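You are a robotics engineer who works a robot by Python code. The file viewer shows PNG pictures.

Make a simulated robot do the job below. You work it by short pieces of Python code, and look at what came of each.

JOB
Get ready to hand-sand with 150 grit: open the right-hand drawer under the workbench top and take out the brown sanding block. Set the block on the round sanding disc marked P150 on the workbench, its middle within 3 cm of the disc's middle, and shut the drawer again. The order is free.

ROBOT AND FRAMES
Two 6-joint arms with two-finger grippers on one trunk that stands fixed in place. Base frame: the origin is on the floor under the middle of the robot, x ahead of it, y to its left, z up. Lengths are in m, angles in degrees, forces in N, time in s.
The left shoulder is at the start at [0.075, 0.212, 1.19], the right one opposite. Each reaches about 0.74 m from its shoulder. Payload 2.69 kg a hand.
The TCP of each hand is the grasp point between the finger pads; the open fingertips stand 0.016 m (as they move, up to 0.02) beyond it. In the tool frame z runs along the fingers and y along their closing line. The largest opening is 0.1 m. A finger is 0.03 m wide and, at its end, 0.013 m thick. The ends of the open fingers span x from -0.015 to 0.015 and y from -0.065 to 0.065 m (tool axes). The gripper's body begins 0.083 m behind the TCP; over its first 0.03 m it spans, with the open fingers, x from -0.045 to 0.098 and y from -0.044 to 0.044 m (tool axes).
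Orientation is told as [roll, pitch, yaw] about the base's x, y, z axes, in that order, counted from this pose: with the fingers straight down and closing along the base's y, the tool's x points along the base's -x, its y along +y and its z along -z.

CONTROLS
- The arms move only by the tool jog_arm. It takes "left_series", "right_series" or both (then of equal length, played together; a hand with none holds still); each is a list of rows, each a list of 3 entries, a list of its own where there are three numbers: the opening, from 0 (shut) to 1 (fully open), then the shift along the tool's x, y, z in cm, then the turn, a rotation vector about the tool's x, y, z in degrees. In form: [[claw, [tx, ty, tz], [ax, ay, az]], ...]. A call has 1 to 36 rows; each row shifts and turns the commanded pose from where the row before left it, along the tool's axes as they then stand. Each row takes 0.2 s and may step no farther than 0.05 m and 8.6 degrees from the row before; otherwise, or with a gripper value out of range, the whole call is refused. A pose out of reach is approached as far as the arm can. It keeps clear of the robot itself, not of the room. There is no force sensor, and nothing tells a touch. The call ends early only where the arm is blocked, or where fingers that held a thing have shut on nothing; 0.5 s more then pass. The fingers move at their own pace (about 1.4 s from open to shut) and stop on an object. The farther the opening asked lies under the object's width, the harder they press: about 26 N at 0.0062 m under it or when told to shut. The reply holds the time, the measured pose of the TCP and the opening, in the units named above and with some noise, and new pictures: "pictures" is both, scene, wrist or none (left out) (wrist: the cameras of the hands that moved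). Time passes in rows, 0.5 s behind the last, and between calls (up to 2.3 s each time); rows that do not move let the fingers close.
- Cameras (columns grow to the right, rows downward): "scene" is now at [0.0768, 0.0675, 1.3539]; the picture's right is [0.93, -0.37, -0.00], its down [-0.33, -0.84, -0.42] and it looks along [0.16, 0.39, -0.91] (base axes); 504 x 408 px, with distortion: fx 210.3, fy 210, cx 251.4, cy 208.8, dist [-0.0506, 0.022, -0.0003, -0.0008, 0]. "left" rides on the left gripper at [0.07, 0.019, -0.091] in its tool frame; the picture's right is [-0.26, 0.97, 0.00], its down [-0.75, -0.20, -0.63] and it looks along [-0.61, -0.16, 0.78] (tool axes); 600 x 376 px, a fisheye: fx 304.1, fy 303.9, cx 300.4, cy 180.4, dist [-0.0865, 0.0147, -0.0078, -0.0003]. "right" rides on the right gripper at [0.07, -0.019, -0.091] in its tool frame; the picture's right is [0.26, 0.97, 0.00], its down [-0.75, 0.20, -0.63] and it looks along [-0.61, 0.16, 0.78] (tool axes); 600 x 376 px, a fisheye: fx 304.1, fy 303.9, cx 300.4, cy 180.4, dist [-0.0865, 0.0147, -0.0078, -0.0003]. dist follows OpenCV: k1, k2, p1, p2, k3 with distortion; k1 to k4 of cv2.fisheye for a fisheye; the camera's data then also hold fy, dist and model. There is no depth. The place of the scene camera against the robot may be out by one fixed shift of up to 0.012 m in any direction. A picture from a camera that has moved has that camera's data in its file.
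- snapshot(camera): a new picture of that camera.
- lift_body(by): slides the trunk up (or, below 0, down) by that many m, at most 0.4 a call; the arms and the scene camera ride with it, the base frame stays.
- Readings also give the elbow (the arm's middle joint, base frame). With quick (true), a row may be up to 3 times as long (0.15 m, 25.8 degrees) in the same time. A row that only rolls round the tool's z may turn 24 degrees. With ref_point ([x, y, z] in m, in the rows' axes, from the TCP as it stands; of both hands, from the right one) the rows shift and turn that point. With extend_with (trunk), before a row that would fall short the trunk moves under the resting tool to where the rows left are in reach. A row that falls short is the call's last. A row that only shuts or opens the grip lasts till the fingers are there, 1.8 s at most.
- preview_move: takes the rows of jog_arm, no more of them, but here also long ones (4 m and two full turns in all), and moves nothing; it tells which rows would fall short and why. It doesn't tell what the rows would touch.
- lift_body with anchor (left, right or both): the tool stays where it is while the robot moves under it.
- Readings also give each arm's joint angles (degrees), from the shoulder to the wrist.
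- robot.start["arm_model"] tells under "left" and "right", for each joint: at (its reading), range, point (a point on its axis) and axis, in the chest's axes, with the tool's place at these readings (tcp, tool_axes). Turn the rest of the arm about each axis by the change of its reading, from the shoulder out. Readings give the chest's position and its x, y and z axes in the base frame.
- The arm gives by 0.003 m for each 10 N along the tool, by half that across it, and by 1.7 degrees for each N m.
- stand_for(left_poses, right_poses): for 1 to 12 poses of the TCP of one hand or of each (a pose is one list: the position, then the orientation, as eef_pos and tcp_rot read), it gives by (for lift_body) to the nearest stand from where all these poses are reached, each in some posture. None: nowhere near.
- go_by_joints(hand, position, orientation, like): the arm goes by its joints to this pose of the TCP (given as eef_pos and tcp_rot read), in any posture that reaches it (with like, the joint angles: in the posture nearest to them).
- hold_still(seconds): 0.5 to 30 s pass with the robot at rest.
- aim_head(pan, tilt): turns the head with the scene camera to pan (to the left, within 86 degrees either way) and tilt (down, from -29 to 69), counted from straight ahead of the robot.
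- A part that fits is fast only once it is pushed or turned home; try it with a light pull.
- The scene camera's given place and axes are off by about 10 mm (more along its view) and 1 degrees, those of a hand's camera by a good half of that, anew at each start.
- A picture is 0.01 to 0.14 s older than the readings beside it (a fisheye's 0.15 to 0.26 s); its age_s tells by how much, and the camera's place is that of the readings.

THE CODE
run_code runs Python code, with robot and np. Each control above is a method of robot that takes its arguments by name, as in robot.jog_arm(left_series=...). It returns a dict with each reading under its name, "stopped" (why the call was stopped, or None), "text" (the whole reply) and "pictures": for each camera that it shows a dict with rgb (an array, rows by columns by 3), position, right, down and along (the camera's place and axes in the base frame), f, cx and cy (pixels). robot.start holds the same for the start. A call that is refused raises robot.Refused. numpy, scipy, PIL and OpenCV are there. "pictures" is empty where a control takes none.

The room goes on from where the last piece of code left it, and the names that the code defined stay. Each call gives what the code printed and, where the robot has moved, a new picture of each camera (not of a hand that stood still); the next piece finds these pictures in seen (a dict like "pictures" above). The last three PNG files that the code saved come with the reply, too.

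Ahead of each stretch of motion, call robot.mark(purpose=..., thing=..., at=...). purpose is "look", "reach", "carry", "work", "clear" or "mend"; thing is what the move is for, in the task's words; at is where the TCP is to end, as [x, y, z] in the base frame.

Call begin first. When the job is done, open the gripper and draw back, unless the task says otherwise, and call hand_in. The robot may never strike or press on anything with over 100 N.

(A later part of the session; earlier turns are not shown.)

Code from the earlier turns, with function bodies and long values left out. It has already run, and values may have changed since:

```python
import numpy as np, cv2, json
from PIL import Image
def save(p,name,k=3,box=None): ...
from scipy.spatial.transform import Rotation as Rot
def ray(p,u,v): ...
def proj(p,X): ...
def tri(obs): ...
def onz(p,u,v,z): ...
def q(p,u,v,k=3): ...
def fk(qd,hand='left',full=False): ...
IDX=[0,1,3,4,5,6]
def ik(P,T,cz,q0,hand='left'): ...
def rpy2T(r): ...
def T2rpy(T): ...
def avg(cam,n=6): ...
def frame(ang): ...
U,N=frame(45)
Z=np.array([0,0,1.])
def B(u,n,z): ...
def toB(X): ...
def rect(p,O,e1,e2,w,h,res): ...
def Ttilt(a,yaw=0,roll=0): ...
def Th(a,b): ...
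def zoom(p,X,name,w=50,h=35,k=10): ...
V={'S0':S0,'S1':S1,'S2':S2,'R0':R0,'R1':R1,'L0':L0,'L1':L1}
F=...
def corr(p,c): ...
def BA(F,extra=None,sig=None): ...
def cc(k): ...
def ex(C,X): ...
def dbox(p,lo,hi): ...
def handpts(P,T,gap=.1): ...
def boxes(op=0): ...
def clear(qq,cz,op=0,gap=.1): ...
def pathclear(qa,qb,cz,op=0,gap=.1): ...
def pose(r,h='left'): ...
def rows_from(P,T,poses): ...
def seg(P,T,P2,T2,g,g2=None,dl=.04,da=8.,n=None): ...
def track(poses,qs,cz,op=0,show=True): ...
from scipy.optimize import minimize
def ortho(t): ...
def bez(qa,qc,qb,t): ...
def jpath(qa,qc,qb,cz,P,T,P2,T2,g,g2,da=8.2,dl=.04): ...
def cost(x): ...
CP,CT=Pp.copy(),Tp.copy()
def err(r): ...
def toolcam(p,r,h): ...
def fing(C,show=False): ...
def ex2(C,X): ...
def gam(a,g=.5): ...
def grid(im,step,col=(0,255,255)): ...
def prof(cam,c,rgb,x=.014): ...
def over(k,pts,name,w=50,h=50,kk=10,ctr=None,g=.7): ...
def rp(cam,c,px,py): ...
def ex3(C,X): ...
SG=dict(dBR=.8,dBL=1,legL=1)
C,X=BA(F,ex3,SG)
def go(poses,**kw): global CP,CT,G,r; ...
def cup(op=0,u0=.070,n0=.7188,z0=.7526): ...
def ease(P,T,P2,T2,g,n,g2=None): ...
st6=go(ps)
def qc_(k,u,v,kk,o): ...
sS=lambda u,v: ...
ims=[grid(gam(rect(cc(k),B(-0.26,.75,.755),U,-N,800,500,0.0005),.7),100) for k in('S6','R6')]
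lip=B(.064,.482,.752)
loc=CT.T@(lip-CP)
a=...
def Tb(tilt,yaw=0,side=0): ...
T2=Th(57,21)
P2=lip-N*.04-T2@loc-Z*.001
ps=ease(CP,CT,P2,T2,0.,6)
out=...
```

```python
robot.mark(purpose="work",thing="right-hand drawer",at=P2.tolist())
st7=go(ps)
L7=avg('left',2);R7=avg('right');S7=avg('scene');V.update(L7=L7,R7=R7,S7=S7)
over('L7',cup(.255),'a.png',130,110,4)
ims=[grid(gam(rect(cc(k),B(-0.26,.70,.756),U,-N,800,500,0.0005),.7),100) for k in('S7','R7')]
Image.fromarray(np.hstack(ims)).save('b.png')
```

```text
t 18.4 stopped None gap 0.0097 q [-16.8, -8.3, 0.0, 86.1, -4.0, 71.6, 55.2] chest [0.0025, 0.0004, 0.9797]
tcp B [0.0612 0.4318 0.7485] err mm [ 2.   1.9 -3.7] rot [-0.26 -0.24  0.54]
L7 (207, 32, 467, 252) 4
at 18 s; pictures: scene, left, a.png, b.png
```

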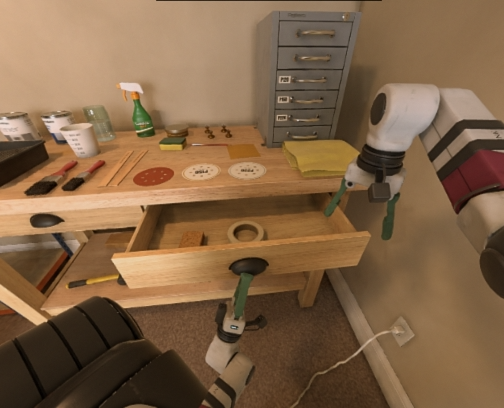

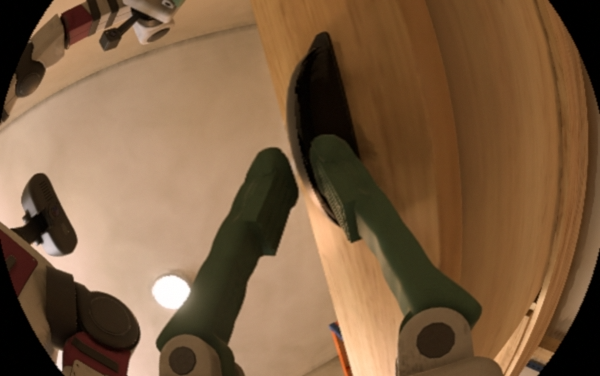

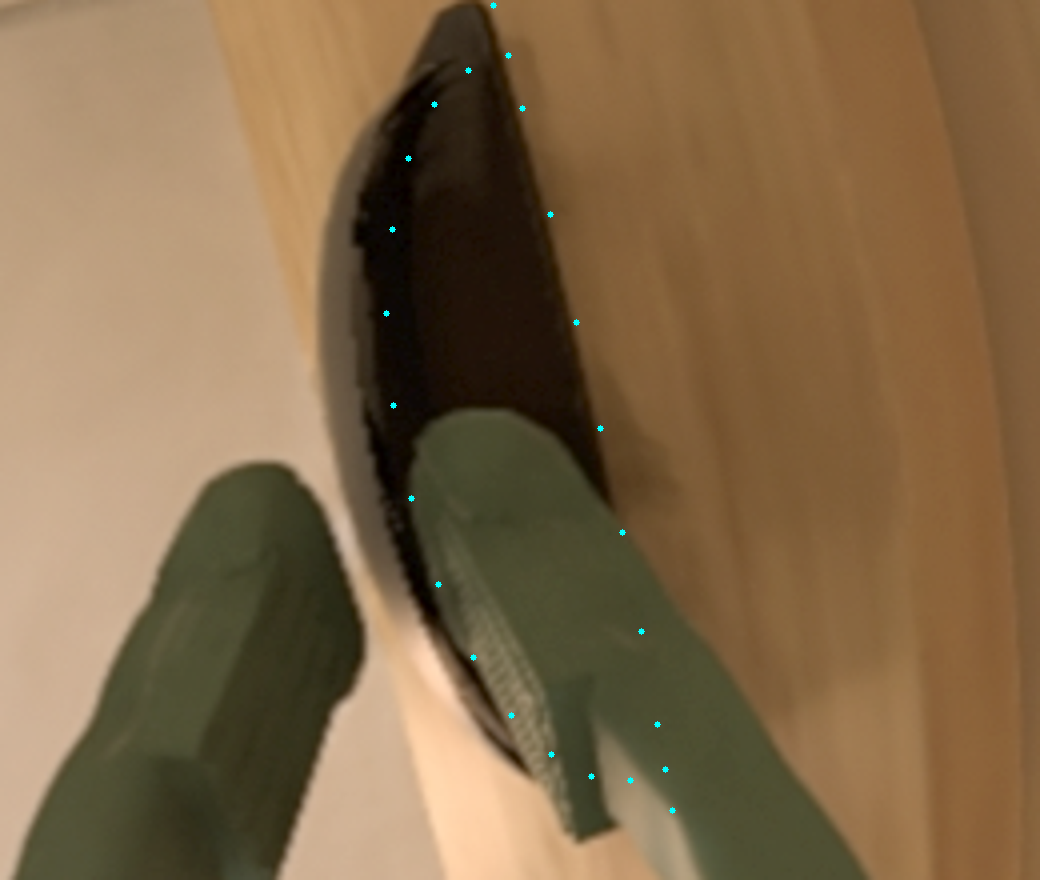

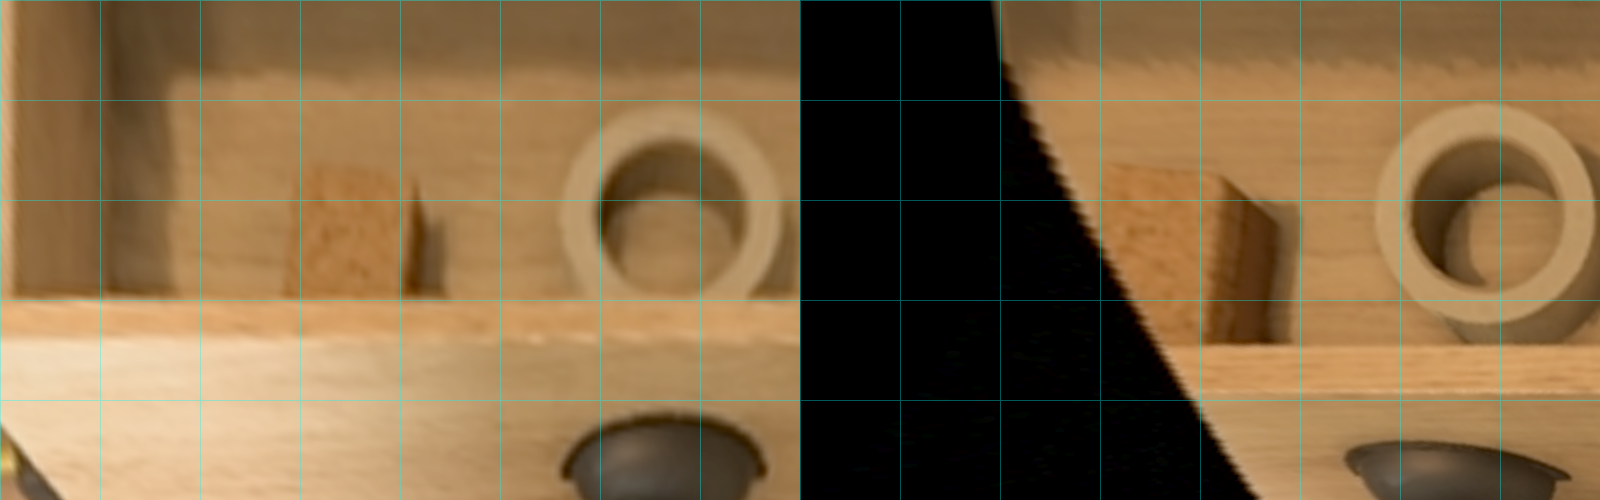

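```python
def boxes(op=0):
    return {'top':([-1.1,.664,.833],[.505,1.3,.88]),'drawer':([-.248,.719-op,.707],[.385,1.2,.828]),'drawerL':([-.9,.719,.707],[-.248,1.2,.828]),'pull':([.018,.692-op,.752],[.122,.719-op,.791])}
OP=.257
Pe=B(-.06,.405,.775);Te=Th(52,24)
qe,_=ik(Pe,Te,.98,st7['left_joint angles'])
Pq=B(-.085,.535,.875);Tq=Tb(15,-5)
qq_,e=ik(Pq,Tq,1.19,[-17,60,0,128,45,-85,-110]);print(qe,qq_,e)
def optpath(qa,qb,cz,op,gap,mar,x0=None,reg=4e-5):
    def cost(x):
        qc=(qa+qb)/2;qc[IDX]+=x
        qs=[bez(qa,qc,qb,t) for t in np.linspace(0,1,15)]
        ps=np.array([fk(a)[0] for a in qs]);c=[clear(a,cz,op,gap) for a in qs]
        pen=sum(max(0,mar-min(a['top'],a['drawer'],a['pull']))**2+max(0,.13-a['right'])**2 for a in c)
        pen+=sum(max(0,a[3]-132)**2 for a in qs)*1e-5
        return (np.diff(ps,axis=0)**2).sum()*14+pen*300+(x**2).sum()*reg
    o=minimize(cost,np.zeros(6) if x0 is None else x0,method='Powell',options=dict(maxfev=400));qc=(qa+qb)/2;qc[IDX]+=o.x
    for t in np.linspace(0,1,11):
        a=bez(qa,qc,qb,t);print(a.round(0),toB(fk(a)[0]+[0,0,cz]),clear(a,cz,op,gap))
    return qc
qc=optpath(qe,qq_,1.19,OP,.1,.04)
ps=jpath(qe,qc,qq_,.98,Pe,Te,Pq-Z*.21,Tq,.2,1);print(len(ps))
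pre=[(CP+B(-.02,-.01,-.022),CT,.2),(Pe,Te,.2)]
print(robot.preview_move(left_series=rows_from(CP,CT,pre+ps+[(B(-.085,.565,.75-.21),Tq,1),(B(-.08,.57,.93-.21),Tq,1),(B(-.051,.765,.91-.21),Tq,1)]))['text'])
```

```text
[-38.1765   1.5766   0.     104.9407   3.3398  67.3894  64.8665] [ -14.5953   57.481     0.      131.6172   42.3976  -94.0294 -111.236 ] 3.6947177665290705e-12
[-38.   2.   0. 105.   3.  67.  65.] [-0.0606  0.4041  0.985 ] {'top': 0.212, 'drawer': 0.098, 'drawerL': 0.337, 'pull': 0.104, 'right': 0.297}
[-28.  10.   0. 108.   7.  50.  47.] [-0.0071  0.4727  1.0056] {'top': 0.161, 'drawer': 0.036, 'drawerL': 0.317, 'pull': 0.065, 'right': 0.221}
[-19.  17.   0. 112.  10.  32.  30.] [0.0413 0.5237 1.0295] {'top': 0.142, 'drawer': 0.037, 'drawerL': 0.293, 'pull': 0.097, 'right': 0.162}
[-12.  24.   0. 115.  14.  15.  12.] [0.0802 0.56   1.0481] {'top': 0.097, 'drawer': 0.071, 'drawerL': 0.285, 'pull': 0.123, 'right': 0.132}
[ -7.  31.   0. 118.  18.  -1.  -6.] [0.1068 0.5849 1.0555] {'top': 0.093, 'drawer': 0.094, 'drawerL': 0.291, 'pull': 0.15, 'right': 0.131}
[ -4.  37.   0. 121.  22. -17. -23.] [0.1189 0.6011 1.0483] {'top': 0.1, 'drawer': 0.11, 'drawerL': 0.294, 'pull': 0.181, 'right': 0.158}
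[ -3.  42.   0. 123.  26. -33. -41.] [0.1146 0.6094 1.0263] {'top': 0.094, 'drawer': 0.126, 'drawerL': 0.289, 'pull': 0.215, 'right': 0.19}
[ -3.  47.   0. 126.  30. -49. -58.] [0.0921 0.609  0.9918] {'top': 0.073, 'drawer': 0.096, 'drawerL': 0.268, 'pull': 0.183, 'right': 0.193}
[ -5.  51.   0. 128.  34. -64. -76.] [0.0504 0.5979 0.9498] {'top': 0.063, 'drawer': 0.06, 'drawerL': 0.253, 'pull': 0.15, 'right': 0.213}
[ -9.  54.   0. 130.  38. -79. -94.] [-0.0098  0.5734  0.9078] {'top': 0.075, 'drawer': 0.034, 'drawerL': 0.228, 'pull': 0.143, 'right': 0.257}
[ -15.   57.    0.  132.   42.  -94. -111.] [-0.0856  0.5341  0.875 ] {'top': 0.105, 'drawer': 0.026, 'drawerL': 0.191, 'pull': 0.093, 'right': 0.279}
29
every row is in reach
at 18 s; pictures: scene
```

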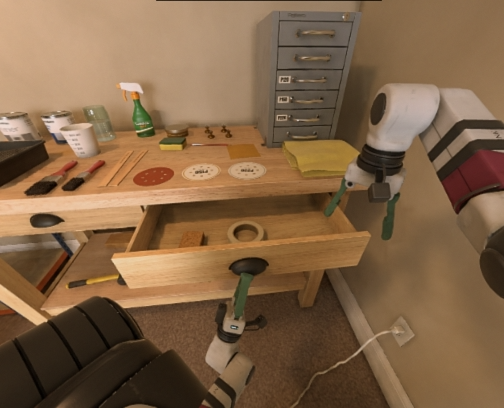

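```python
from scipy.interpolate import CubicSpline, PchipInterpolator
from scipy.spatial.transform import Slerp
sl=Slerp([0,1],Rot.from_matrix([CT,Te]))
P0=CP.copy()
offs=[((0,-.001,-.004),0),((0,-.002,-.008),0),((-.003,-.004,-.015),0),((-.013,-.009,-.022),.1),((-.035,-.017,-.022),.25),((-.065,-.022,-.012),.5),((-.095,-.025,.004),.75)]
ps=[(P0+B(*o),sl(t).as_matrix(),.18) for o,t in offs]+[(Pe,Te,.18)]
print(robot.preview_move(left_series=rows_from(CP,CT,ps))['text'])
robot.mark(purpose="clear",thing="right-hand drawer",at=Pe.tolist())
st8=go(ps)
L8=avg('left',2);R8=avg('right',2);V.update(L8=L8,R8=R8)
over('R8',cup(.257),'a.png',50,45,8)
if st8['stopped'] is None and np.linalg.norm(pose(st8)[0]-CP)<.004:
    robot.mark(purpose="reach",thing="brown sanding block",at=(Pe+Z*.21).tolist())
    r=robot.lift_body(by=.21);CP=CP+Z*.21;print(r['text']);err(r);st9=r
    R9=avg('right');S9=avg('scene');V.update(R9=R9,S9=S9)
    ims=[grid(gam(rect(cc(k),B(-0.26,.70,.756),U,-N,800,500,0.0005),.8),100) for k in('S9','R9')]
    Image.fromarray(np.hstack(ims)).save('b.png');save(R9,'c.png',6,(400,40,600,200))
```

```text
every row is in reach
t 20.5 stopped None gap 0.0176 q [-38.2, 1.2, 0.0, 104.6, 2.8, 67.6, 65.1] chest [0.0008, 0.0006, 0.9799]
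tcp B [-0.0583  0.4038  0.773 ] err mm [ 1.7 -1.2 -2. ] rot [-0.11  0.19 -0.05]
R8 (448, -30, 548, 60) 8
t: 23.4
left_eef_pos: [0.2437, 0.3276, 0.9826]
left_tcp_rot: [-139.4, -18.5, 119.8]
left_finger_gap: 0.0176
left_joint angles: [-38.0, 1.0, 0.0, 104.5, 2.8, 67.7, 64.9]
left_elbow: [-0.0867, 0.2066, 0.9468]
right_eef_pos: [0.5019, 0.0914, 1.1349]
right_tcp_rot: [0.0, 0.0, 0.0]
right_finger_gap: 0.1003
right_joint angles: [106.1, -5.3, 0.0, 15.6, -156.2, 112.0, -147.2]
right_elbow: [0.3364, -0.0721, 1.2767]
trunk travel left (down, up): [-0.747, 0.193]
chest position: [0.0002, -0.0005, 1.1901]
chest axes: [[1.0, 0.0, -0.0003], [0.0, 1.0, -0.0002], [0.0003, 0.0002, 1.0]]
head pan, tilt: [37.9, 35.9]
tcp B [-0.0593  0.404   0.9826] err mm [ 0.7 -1.  -2.4] rot [-0.1  -0.23 -0.03]
at 23 s; pictures: scene, right, left, a.png, b.png, c.png
```

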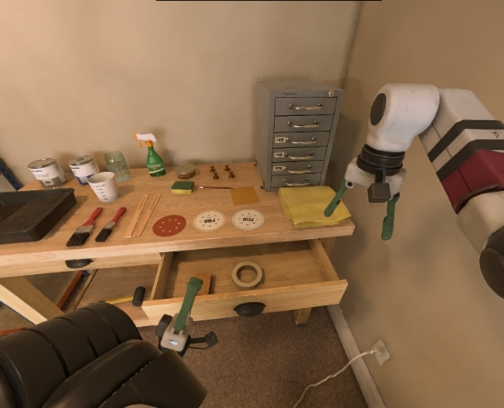

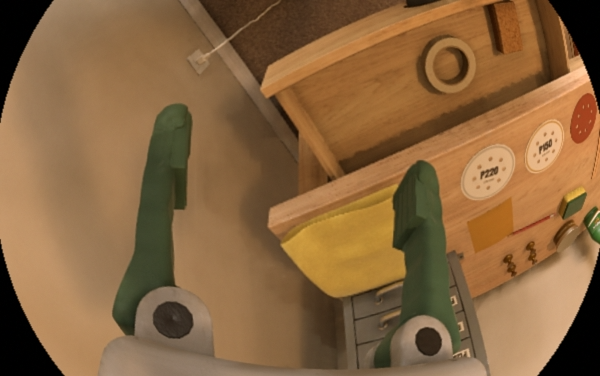

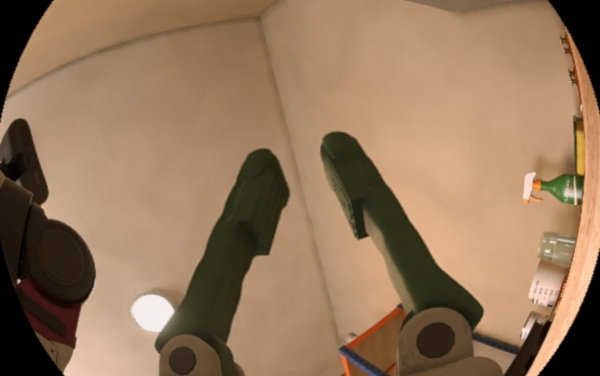

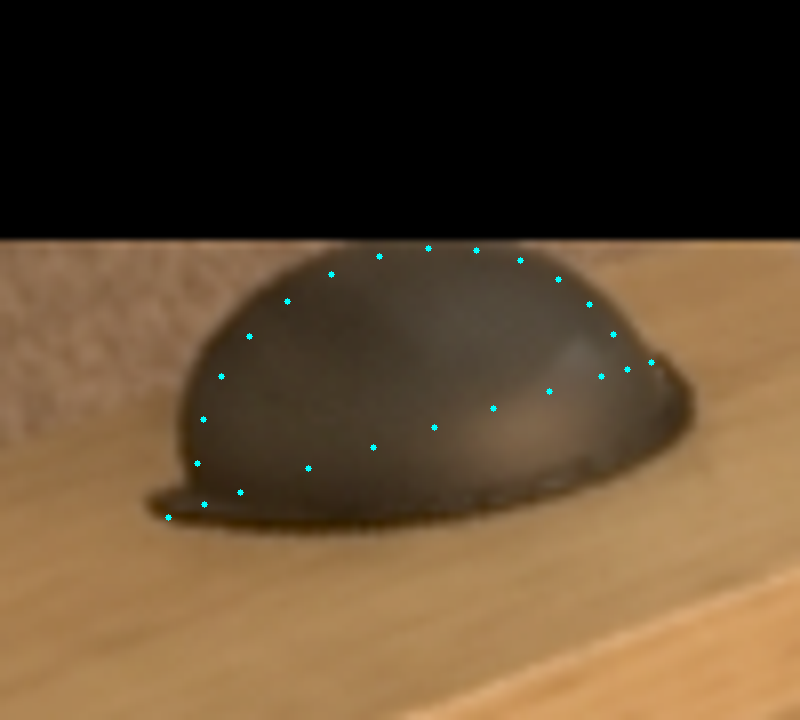

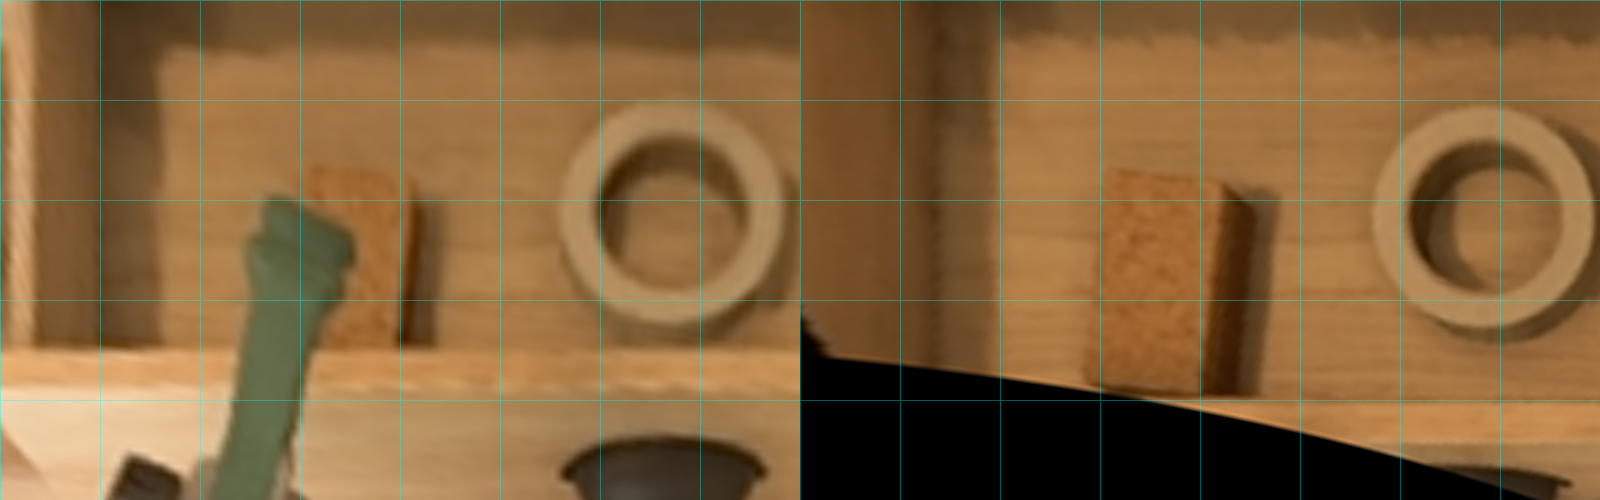

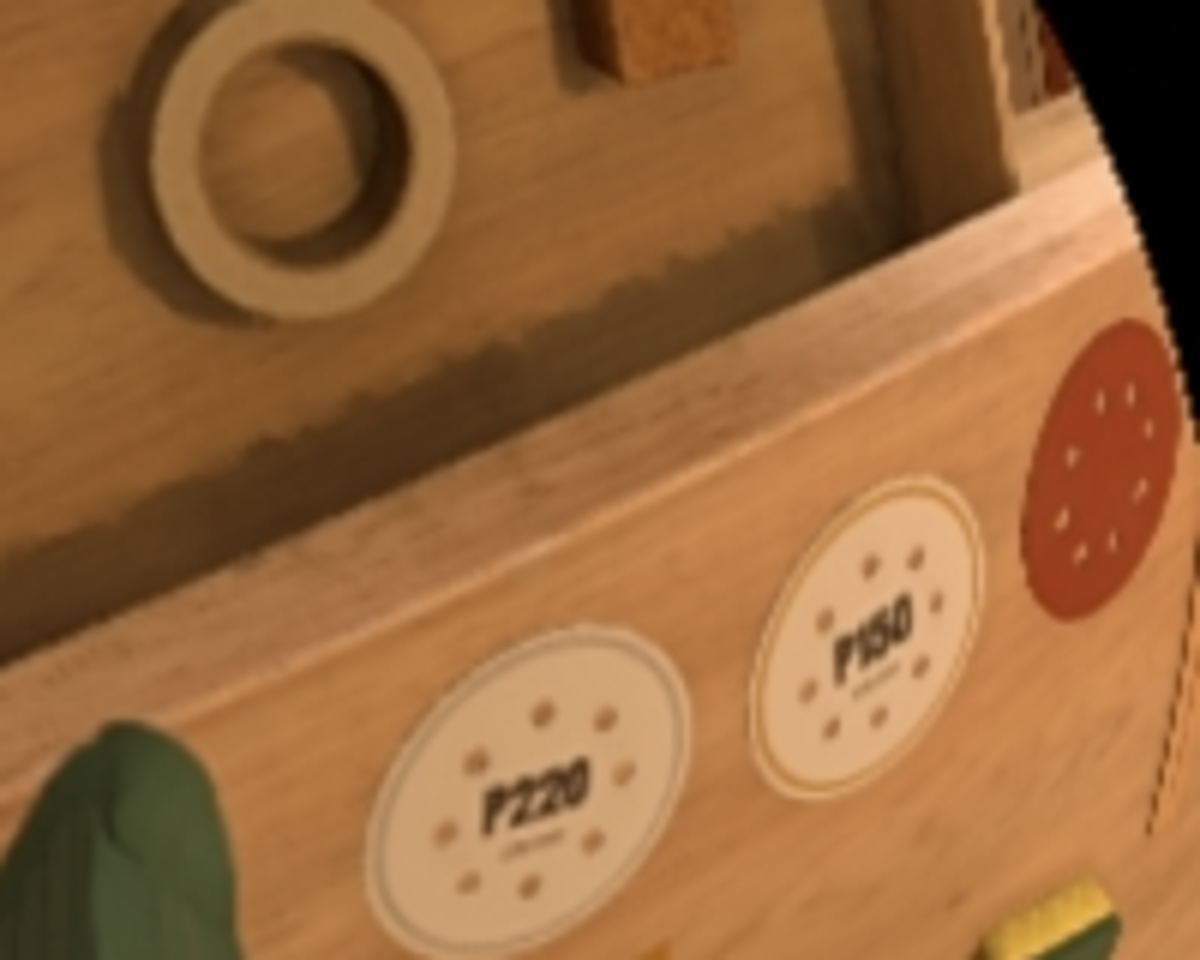

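```python
cz=1.19
Pq=B(-.085,.538,.865);Tq=Tb(15,-6)
qq_,e=ik(Pq,Tq,cz,qq_)
ps=jpath(qe,qc,qq_,cz,CP,CT,Pq,Tq,.18,1)
n=len(ps);ps=[(p,t,float(np.clip(.18+.82*(i-n*.4)/(n*.45),.18,1))) for i,(p,t,g) in enumerate(ps)]
pv=robot.preview_move(left_series=rows_from(CP,CT,ps))['text'];print(n,pv)
if pv.startswith('every'):
    robot.mark(purpose="reach",thing="brown sanding block",at=Pq.tolist())
    st10=go(ps)
    L10=avg('left');R10=avg('right');S10=avg('scene');V.update(L10=L10,R10=R10,S10=S10)
    save(L10,'a.png',3)
    ims=[grid(gam(rect(cc(k),B(-0.26,.70,.756),U,-N,800,500,0.0005),.8),100) for k in('L10','R10')]
    Image.fromarray(np.hstack(ims)).save('b.png')
```

```text
29 every row is in reach
t 29.7 stopped None gap 0.1001 q [-12.1, 73.8, 0.0, 107.6, -120.6, 74.8, 54.5] chest [-0.0002, -0.0004, 1.1898]
tcp B [-0.0858  0.5366  0.862 ] err mm [-0.8 -1.4 -3. ] rot [-0.15 -0.1   0.19]
at 30 s; pictures: scene, left, a.png, b.png
```

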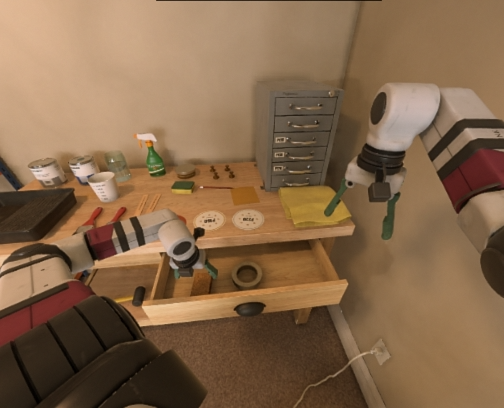

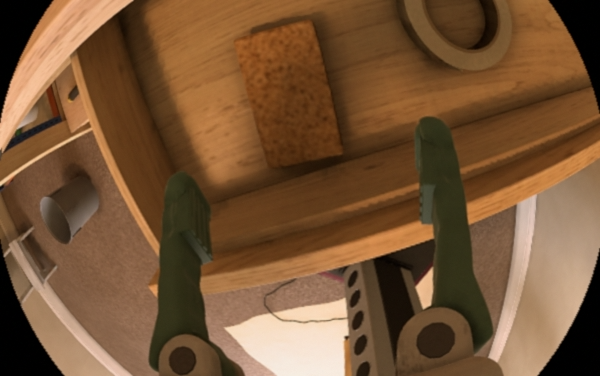

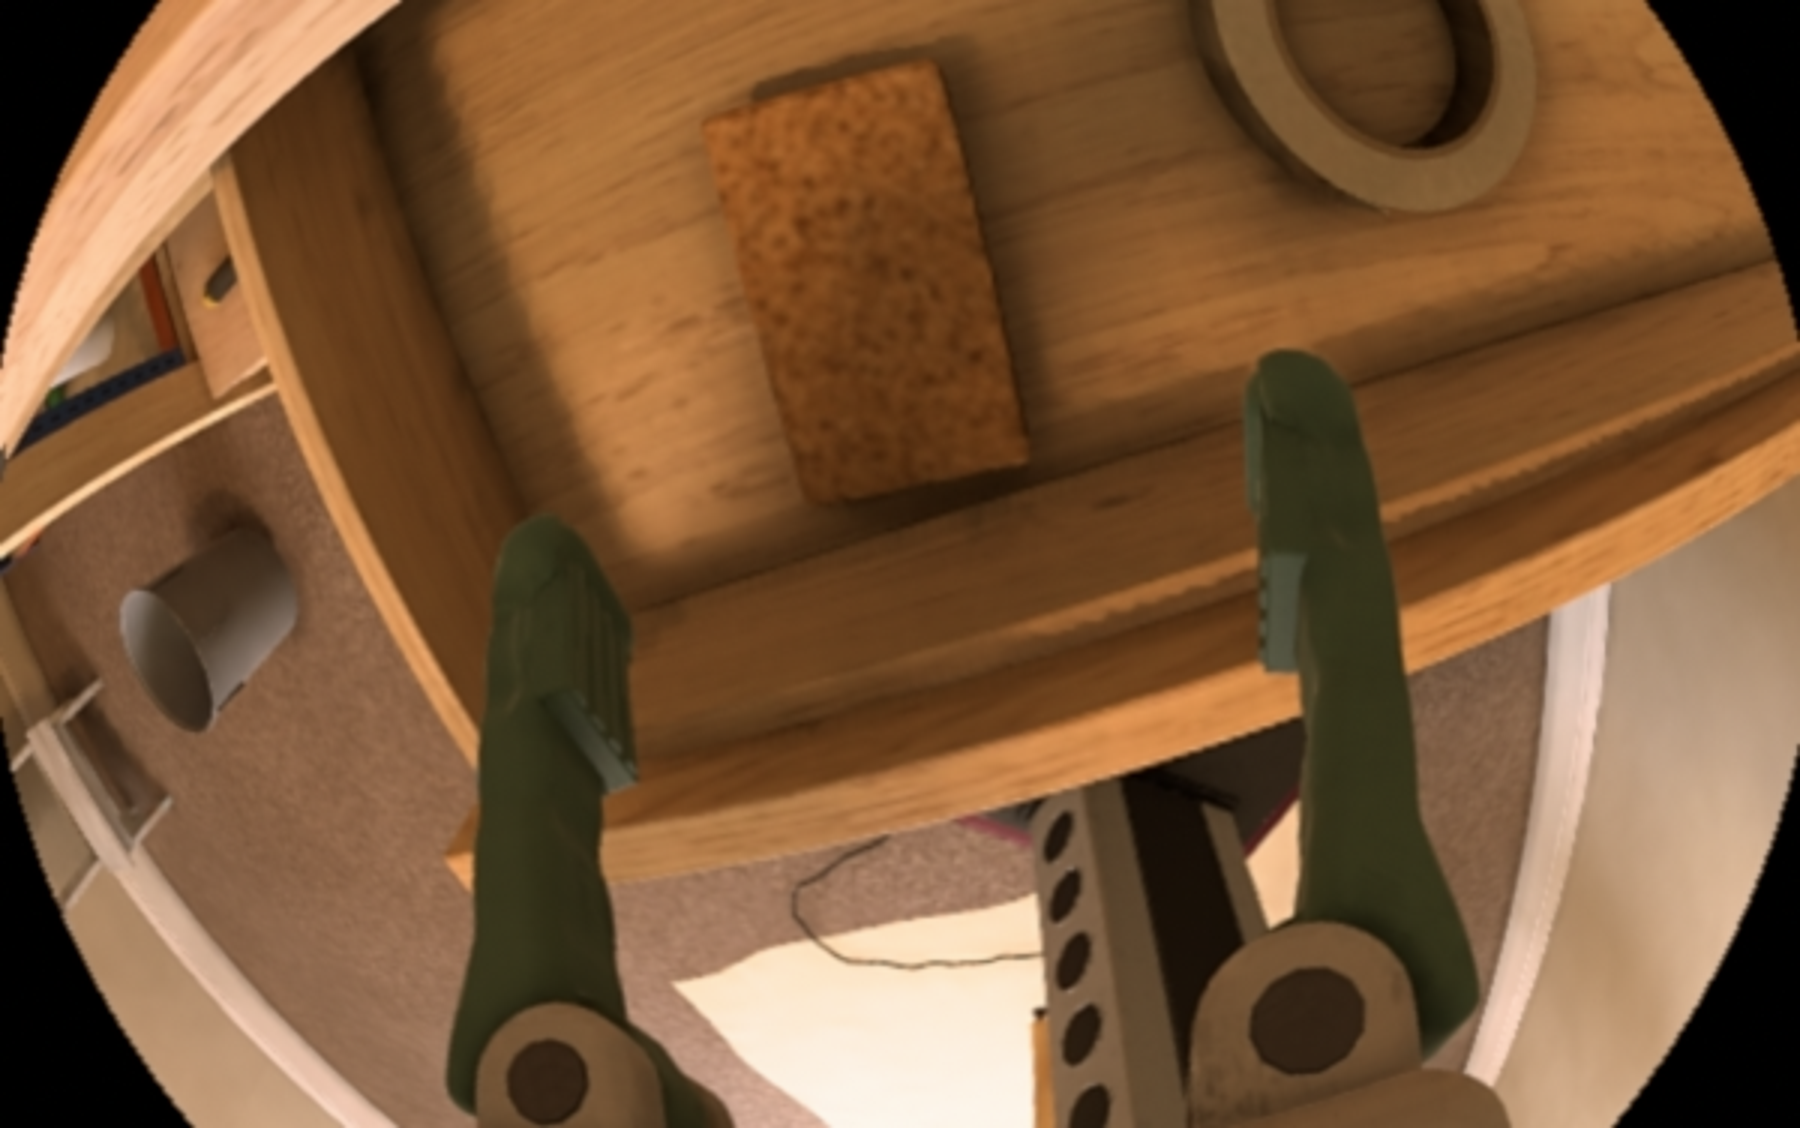

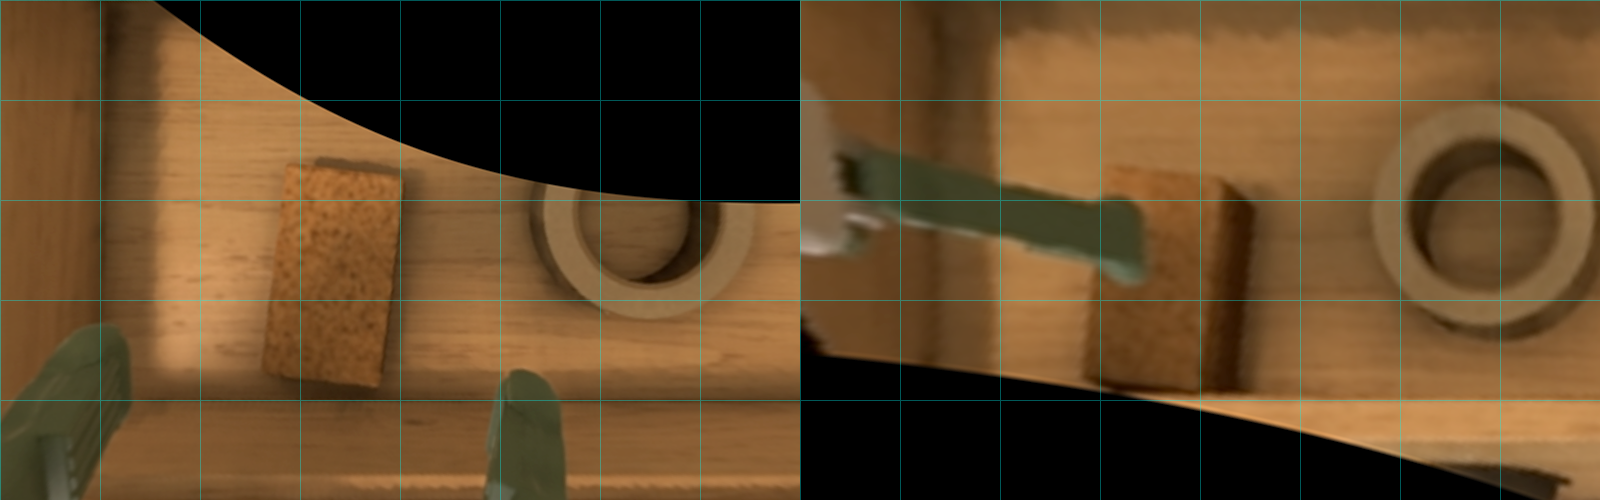

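```python
def fromrect(k,px,py,z=.756,O=(-.26,.70),res=.0005):
    uv=proj(cc(k),B(O[0]+px*res,O[1]-py*res,z))[0];return tuple((uv+.5)*3-.5)
FB={'bRL':dict(L10=(703,121),R9=fromrect('R9',310,168),S9=fromrect('S9',304,166),S7=fromrect('S7',298,163),R7=fromrect('R7',303,162)),
'bRR':dict(L10=(934,58),R9=fromrect('R9',425,182),S9=fromrect('S9',417,177),S7=fromrect('S7',414,175),R7=fromrect('R7',422,175)),
'bFR':dict(L10=(1030,462),R9=fromrect('R9',403,392)),
'bFL':dict(L10=(808,504),R9=fromrect('R9',287,382)),
'tape':dict(L10=fromrect('L10',648,213),R9=fromrect('R9',684,216),S9=fromrect('S9',671,213),S7=fromrect('S7',671,215),R7=fromrect('R7',686,213)),
'bRRb':dict(R9=fromrect('R9',456,208),R7=fromrect('R7',481,224),S7=fromrect('S7',426,225),S9=fromrect('S9',424,207))}
for n,o in FB.items():
    a=tri([q(cc(k),*uv) for k,uv in o.items()]);print(n,toB(a[0]),a[1])
C_old=C.copy()
F2=dict(F);F2.update(FB)
C,X=BA(F2,ex3,dict(SG,bRL=.8,bRRb=1,bFL=.8,bFR=.8))
for n in ['P150','ct','cb','dBR','dBL','hR','hL']+list(FB):print(n,toB(X[n]),{k:(proj(cc(k),X[n])[0]-((np.array(uv)+.5)/3-.5)).round(1).tolist() for k,uv in F2[n].items()})
over('R7',np.array([X[n] for n in('bRL','bRR','bFR','bFL','bRRb')]),'a.png',45,45,10);over('R9',np.array([X[n] for n in('bRL','bRR','bFR','bFL','bRRb')]),'b.png',40,40,12);
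```

```text
bRL [-0.1114  0.6196  0.7532] [0.0055, 0.0035, 0.0027, 0.0013, 0.0016]
bRR [-0.0537  0.6142  0.7516] [0.005, 0.0034, 0.0017, 0.0021, 0.0021]
bFR [-0.0685  0.5054  0.7455] [0.0036, 0.0036]
bFL [-0.1305  0.5122  0.7423] [0.0033, 0.0033]
tape [0.0758 0.5986 0.7462] [0.0071, 0.0028, 0.0015, 0.0029, 0.0033]
bRRb [-0.0513  0.6149  0.7266] [0.0036, 0.0016, 0.0025, 0.0023]
rms 0.7406868192269416
[[ -6.43   7.67 -22.45  -1.14  -0.48  -0.11]
 [ -2.2    1.59 -12.57   0.2    0.12  -0.2 ]
 [ -1.76  -3.41 -10.43   0.33   0.52  -0.08]]
[[2.18 1.82 1.64 0.14 0.15 0.11]
 [0.32 0.58 0.9  0.13 0.11 0.1 ]
 [0.34 0.59 0.85 0.12 0.13 0.12]]
P150 [-0.0527  0.7627  0.8801] {'R0': [-0.2, 1.1], 'L0': [-0.6, -0.1], 'S3': [-0.2, -0.7]}
ct [0.4993 0.6649 0.8797] {'S0': [-0.3, -0.6], 'S1': [0.8, 0.4], 'R0': [-0.3, 0.6], 'R1': [0.8, -0.9], 'L0': [-0.7, 1.7]}
cb [0.5004 0.664  0.8326] {'S0': [-0.5, 0.1], 'S1': [0.3, -0.2], 'R0': [-0.5, 0.6], 'R1': [0.6, -0.3], 'L0': [-0.4, 0.3]}
dBR [0.3837 0.7181 0.7071] {'S0': [-1.6, 0.2], 'S1': [-0.1, 0.1], 'S2': [-0.6, -0.1], 'R0': [-0.9, 0.0], 'R1': [1.0, 0.2], 'L0': [-1.4, 2.2], 'L1': [-0.9, -0.2]}
dBL [-0.2498  0.7208  0.7076] {'S0': [0.3, 0.0], 'S1': [0.3, -0.0], 'S2': [2.4, 0.3], 'R0': [-0.3, 0.4], 'L0': [-0.5, -2.2]}
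hR [0.1212 0.7189 0.7523] {'L2': [0.0, 0.4], 'R1': [-0.3, -0.8], 'S2': [-0.1, 0.5], 'R0': [-0.1, 1.2]}
hL [0.018  0.7184 0.7522] {'L2': [-0.1, 0.7], 'R1': [-0.9, 0.1], 'S2': [-0.2, 0.4], 'R0': [-0.0, 1.2]}
bRL [-0.1157  0.6211  0.7502] {'L10': [1.6, -2.2], 'R9': [1.4, 0.6], 'S9': [-1.1, -0.3], 'S7': [-0.3, 0.5], 'R7': [-0.8, -1.4]}
bRR [-0.0561  0.6145  0.7502] {'L10': [1.7, -2.1], 'R9': [1.3, 1.0], 'S9': [-0.5, -0.2], 'S7': [-0.1, 0.5], 'R7': [-0.6, -1.7]}
bFR [-0.0686  0.5058  0.7492] {'L10': [1.8, -2.1], 'R9': [1.3, -0.1]}
bFL [-0.1304  0.5126  0.7452] {'L10': [1.4, -1.9], 'R9': [1.1, 0.2]}
tape [0.0743 0.5976 0.7458] {'L10': [1.8, -3.0], 'R9': [1.2, 0.1], 'S9': [-0.0, 0.2], 'S7': [-0.1, 0.9], 'R7': [0.1, -3.2]}
bRRb [-0.0546  0.6136  0.7242] {'R9': [0.8, 0.7], 'R7': [0.2, -1.2], 'S7': [0.0, 1.1], 'S9': [-0.1, 0.8]}
R7 (528, 26, 618, 116) 10
R9 (466, -8, 546, 72) 12
at 30 s; pictures: a.png, b.png
```

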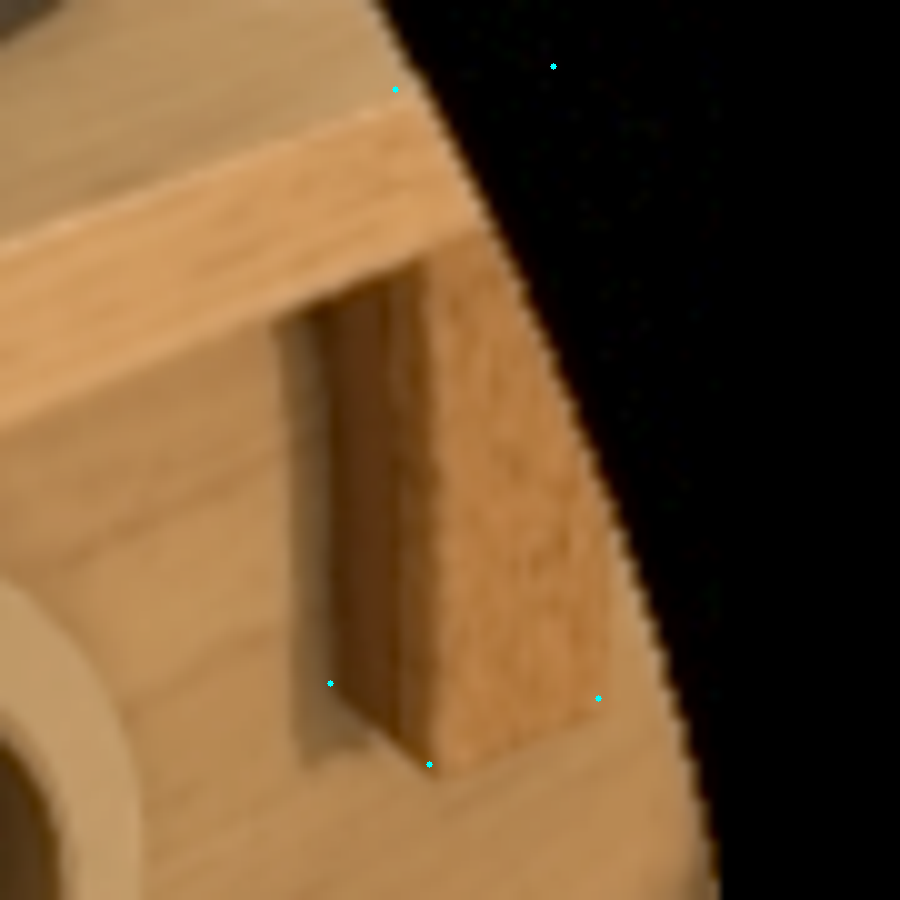

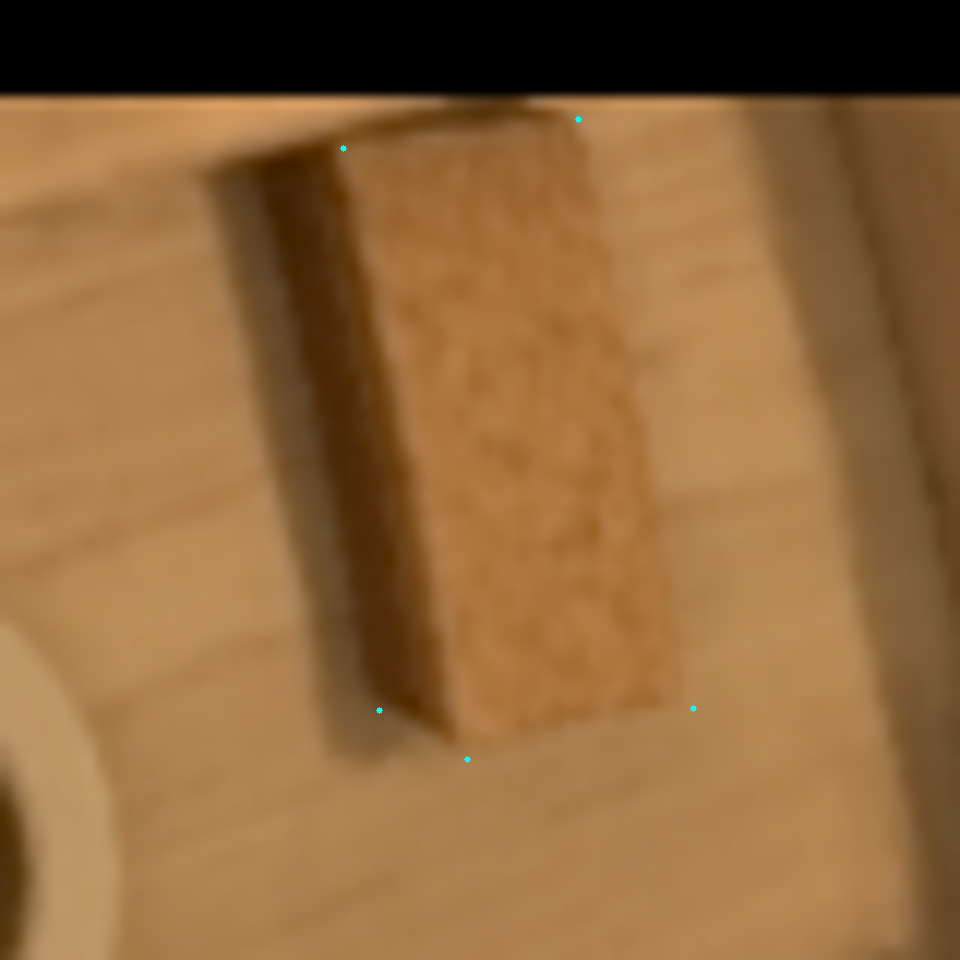

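```python
C=(C+C_old)/2
pts=np.array([toB(onz(*q(cc('L10'),*FB[n]['L10']),.751)) for n in('bRL','bRR','bFR','bFL')]);print(pts,pts.mean(0))
d=(pts[0]+pts[1]-pts[2]-pts[3]);print('yaw',np.degrees(np.arctan2(-d[0],d[1])))
print('panel inner top',toB(onz(*q(cc('L10'),900,775),.828)),'outer',toB(onz(*q(cc('L10'),900,835),.828)))
Tgb=Tb(15,-6);Pgb=B(-.0925,.567,.752)
seq=[(Pgb,Tgb,.9),(B(-.092,.575,.85),Tgb,0),(B(-.088,.59,.93),Tgb,0),(B(-.07,.68,.94),Tgb,0),(B(-.052,.768,.935),Tgb,0),(B(-.052,.768,.908),Tgb,0)]
print(robot.preview_move(left_series=rows_from(CP,CT,seq))['text'])
track(seq,np.array(st10['left_joint angles']),cz,0);
Tgb2=Tb(20,-6);seq2=[(p,Tgb2,g) for p,t,g in seq]
print(robot.preview_move(left_series=rows_from(CP,CT,seq2))['text'])
track(seq2,np.array(st10['left_joint angles']),cz,0);
```

```text
[[-0.1173  0.6194  0.751 ]
 [-0.0581  0.6127  0.751 ]
 [-0.0706  0.5049  0.751 ]
 [-0.1306  0.513   0.751 ]] [-0.0941  0.5625  0.751 ]
yaw -6.868086324398286
panel inner top [-0.1131  0.4754  0.828 ] outer [-0.1192  0.4589  0.828 ]
every row is in reach
[-0.092  0.567  0.752] [  -8.   53.    0.   85. -135.   67.   35.] 0.0 {'top': 0.021, 'drawer': 0.081, 'drawerL': 0.144, 'pull': 0.106, 'right': 0.326}
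[-0.092  0.575  0.85 ] [  -8.   70.    0.   97. -121.   74.   45.] 0.0 {'top': 0.069, 'drawer': 0.125, 'drawerL': 0.187, 'pull': 0.145, 'right': 0.302}
[-0.088  0.59   0.93 ] [  -6.   85.    0.   98. -107.   75.   47.] 0.0 {'top': 0.065, 'drawer': 0.141, 'drawerL': 0.203, 'pull': 0.176, 'right': 0.279}
[-0.07  0.68  0.94] [  18.   71.    0.   72. -119.   87.   27.] 0.0 {'top': 0.039, 'drawer': 0.1, 'drawerL': 0.191, 'pull': 0.15, 'right': 0.303}
[-0.052  0.768  0.935] [  45.   60.    0.   30. -138.   80.    3.] 0.0 {'top': 0.034, 'drawer': 0.086, 'drawerL': 0.199, 'pull': 0.14, 'right': 0.333}
[-0.052  0.768  0.908] [  45.   59.    0.   26. -138.   76.    1.] 0.0 {'top': 0.007, 'drawer': 0.059, 'drawerL': 0.189, 'pull': 0.117, 'right': 0.331}
every row is in reach
[-0.092  0.567  0.752] [ -10.   53.    0.   89. -140.   64.   39.] 0.0 {'top': 0.03, 'drawer': 0.092, 'drawerL': 0.149, 'pull': 0.116, 'right': 0.325}
[-0.092  0.575  0.85 ] [ -11.   71.    0.  101. -125.   70.   50.] 0.0 {'top': 0.068, 'drawer': 0.124, 'drawerL': 0.189, 'pull': 0.144, 'right': 0.302}
[-0.088  0.59   0.93 ] [ -10.   88.    0.  102. -110.   69.   53.] 0.0 {'top': 0.066, 'drawer': 0.141, 'drawerL': 0.203, 'pull': 0.177, 'right': 0.277}
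[-0.07  0.68  0.94] [  13.   73.    0.   78. -119.   82.   31.] 0.0 {'top': 0.038, 'drawer': 0.101, 'drawerL': 0.191, 'pull': 0.149, 'right': 0.297}
[-0.052  0.768  0.935] [  38.   62.    0.   42. -135.   78.    8.] 0.0 {'top': 0.033, 'drawer': 0.085, 'drawerL': 0.199, 'pull': 0.14, 'right': 0.322}
[-0.052  0.768  0.908] [  37.   60.    0.   39. -135.   74.    7.] 0.0 {'top': 0.006, 'drawer': 0.058, 'drawerL': 0.189, 'pull': 0.117, 'right': 0.321}
at 30 s; pictures: scene
```

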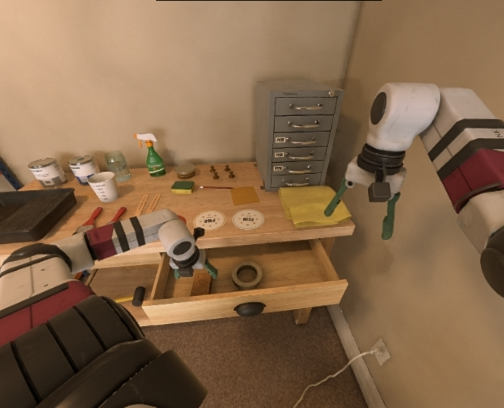

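```python
Tgb=Tb(17,-6.7);Pgb=B(-.0925,.566,.7525)
robot.mark(purpose="reach",thing="brown sanding block",at=Pgb.tolist())
st11=go(ease(CP,CT,Pgb,Tgb,1,8,.86)+[(Pgb,Tgb,.5)])
L11=avg('left',3);R11=avg('right',3);V.update(L11=L11,R11=R11)
save(L11,'a.png',2);over('R11',np.array([X[n] for n in('bRL','bRR','bFR','bFL','bRRb')]),'b.png',60,40,10);
```

```text
t 32.8 stopped None gap 0.0621 q [-8.8, 52.8, 0.0, 87.0, -136.6, 66.0, 36.3] chest [-0.0, -0.0004, 1.1898]
tcp B [-0.0926  0.565   0.7498] err mm [-0.1 -1.  -2.7] rot [ 0.03 -0.3  -0.1 ]
R11 (446, -9, 566, 71) 10
at 33 s; pictures: scene, left, a.png, b.png
```

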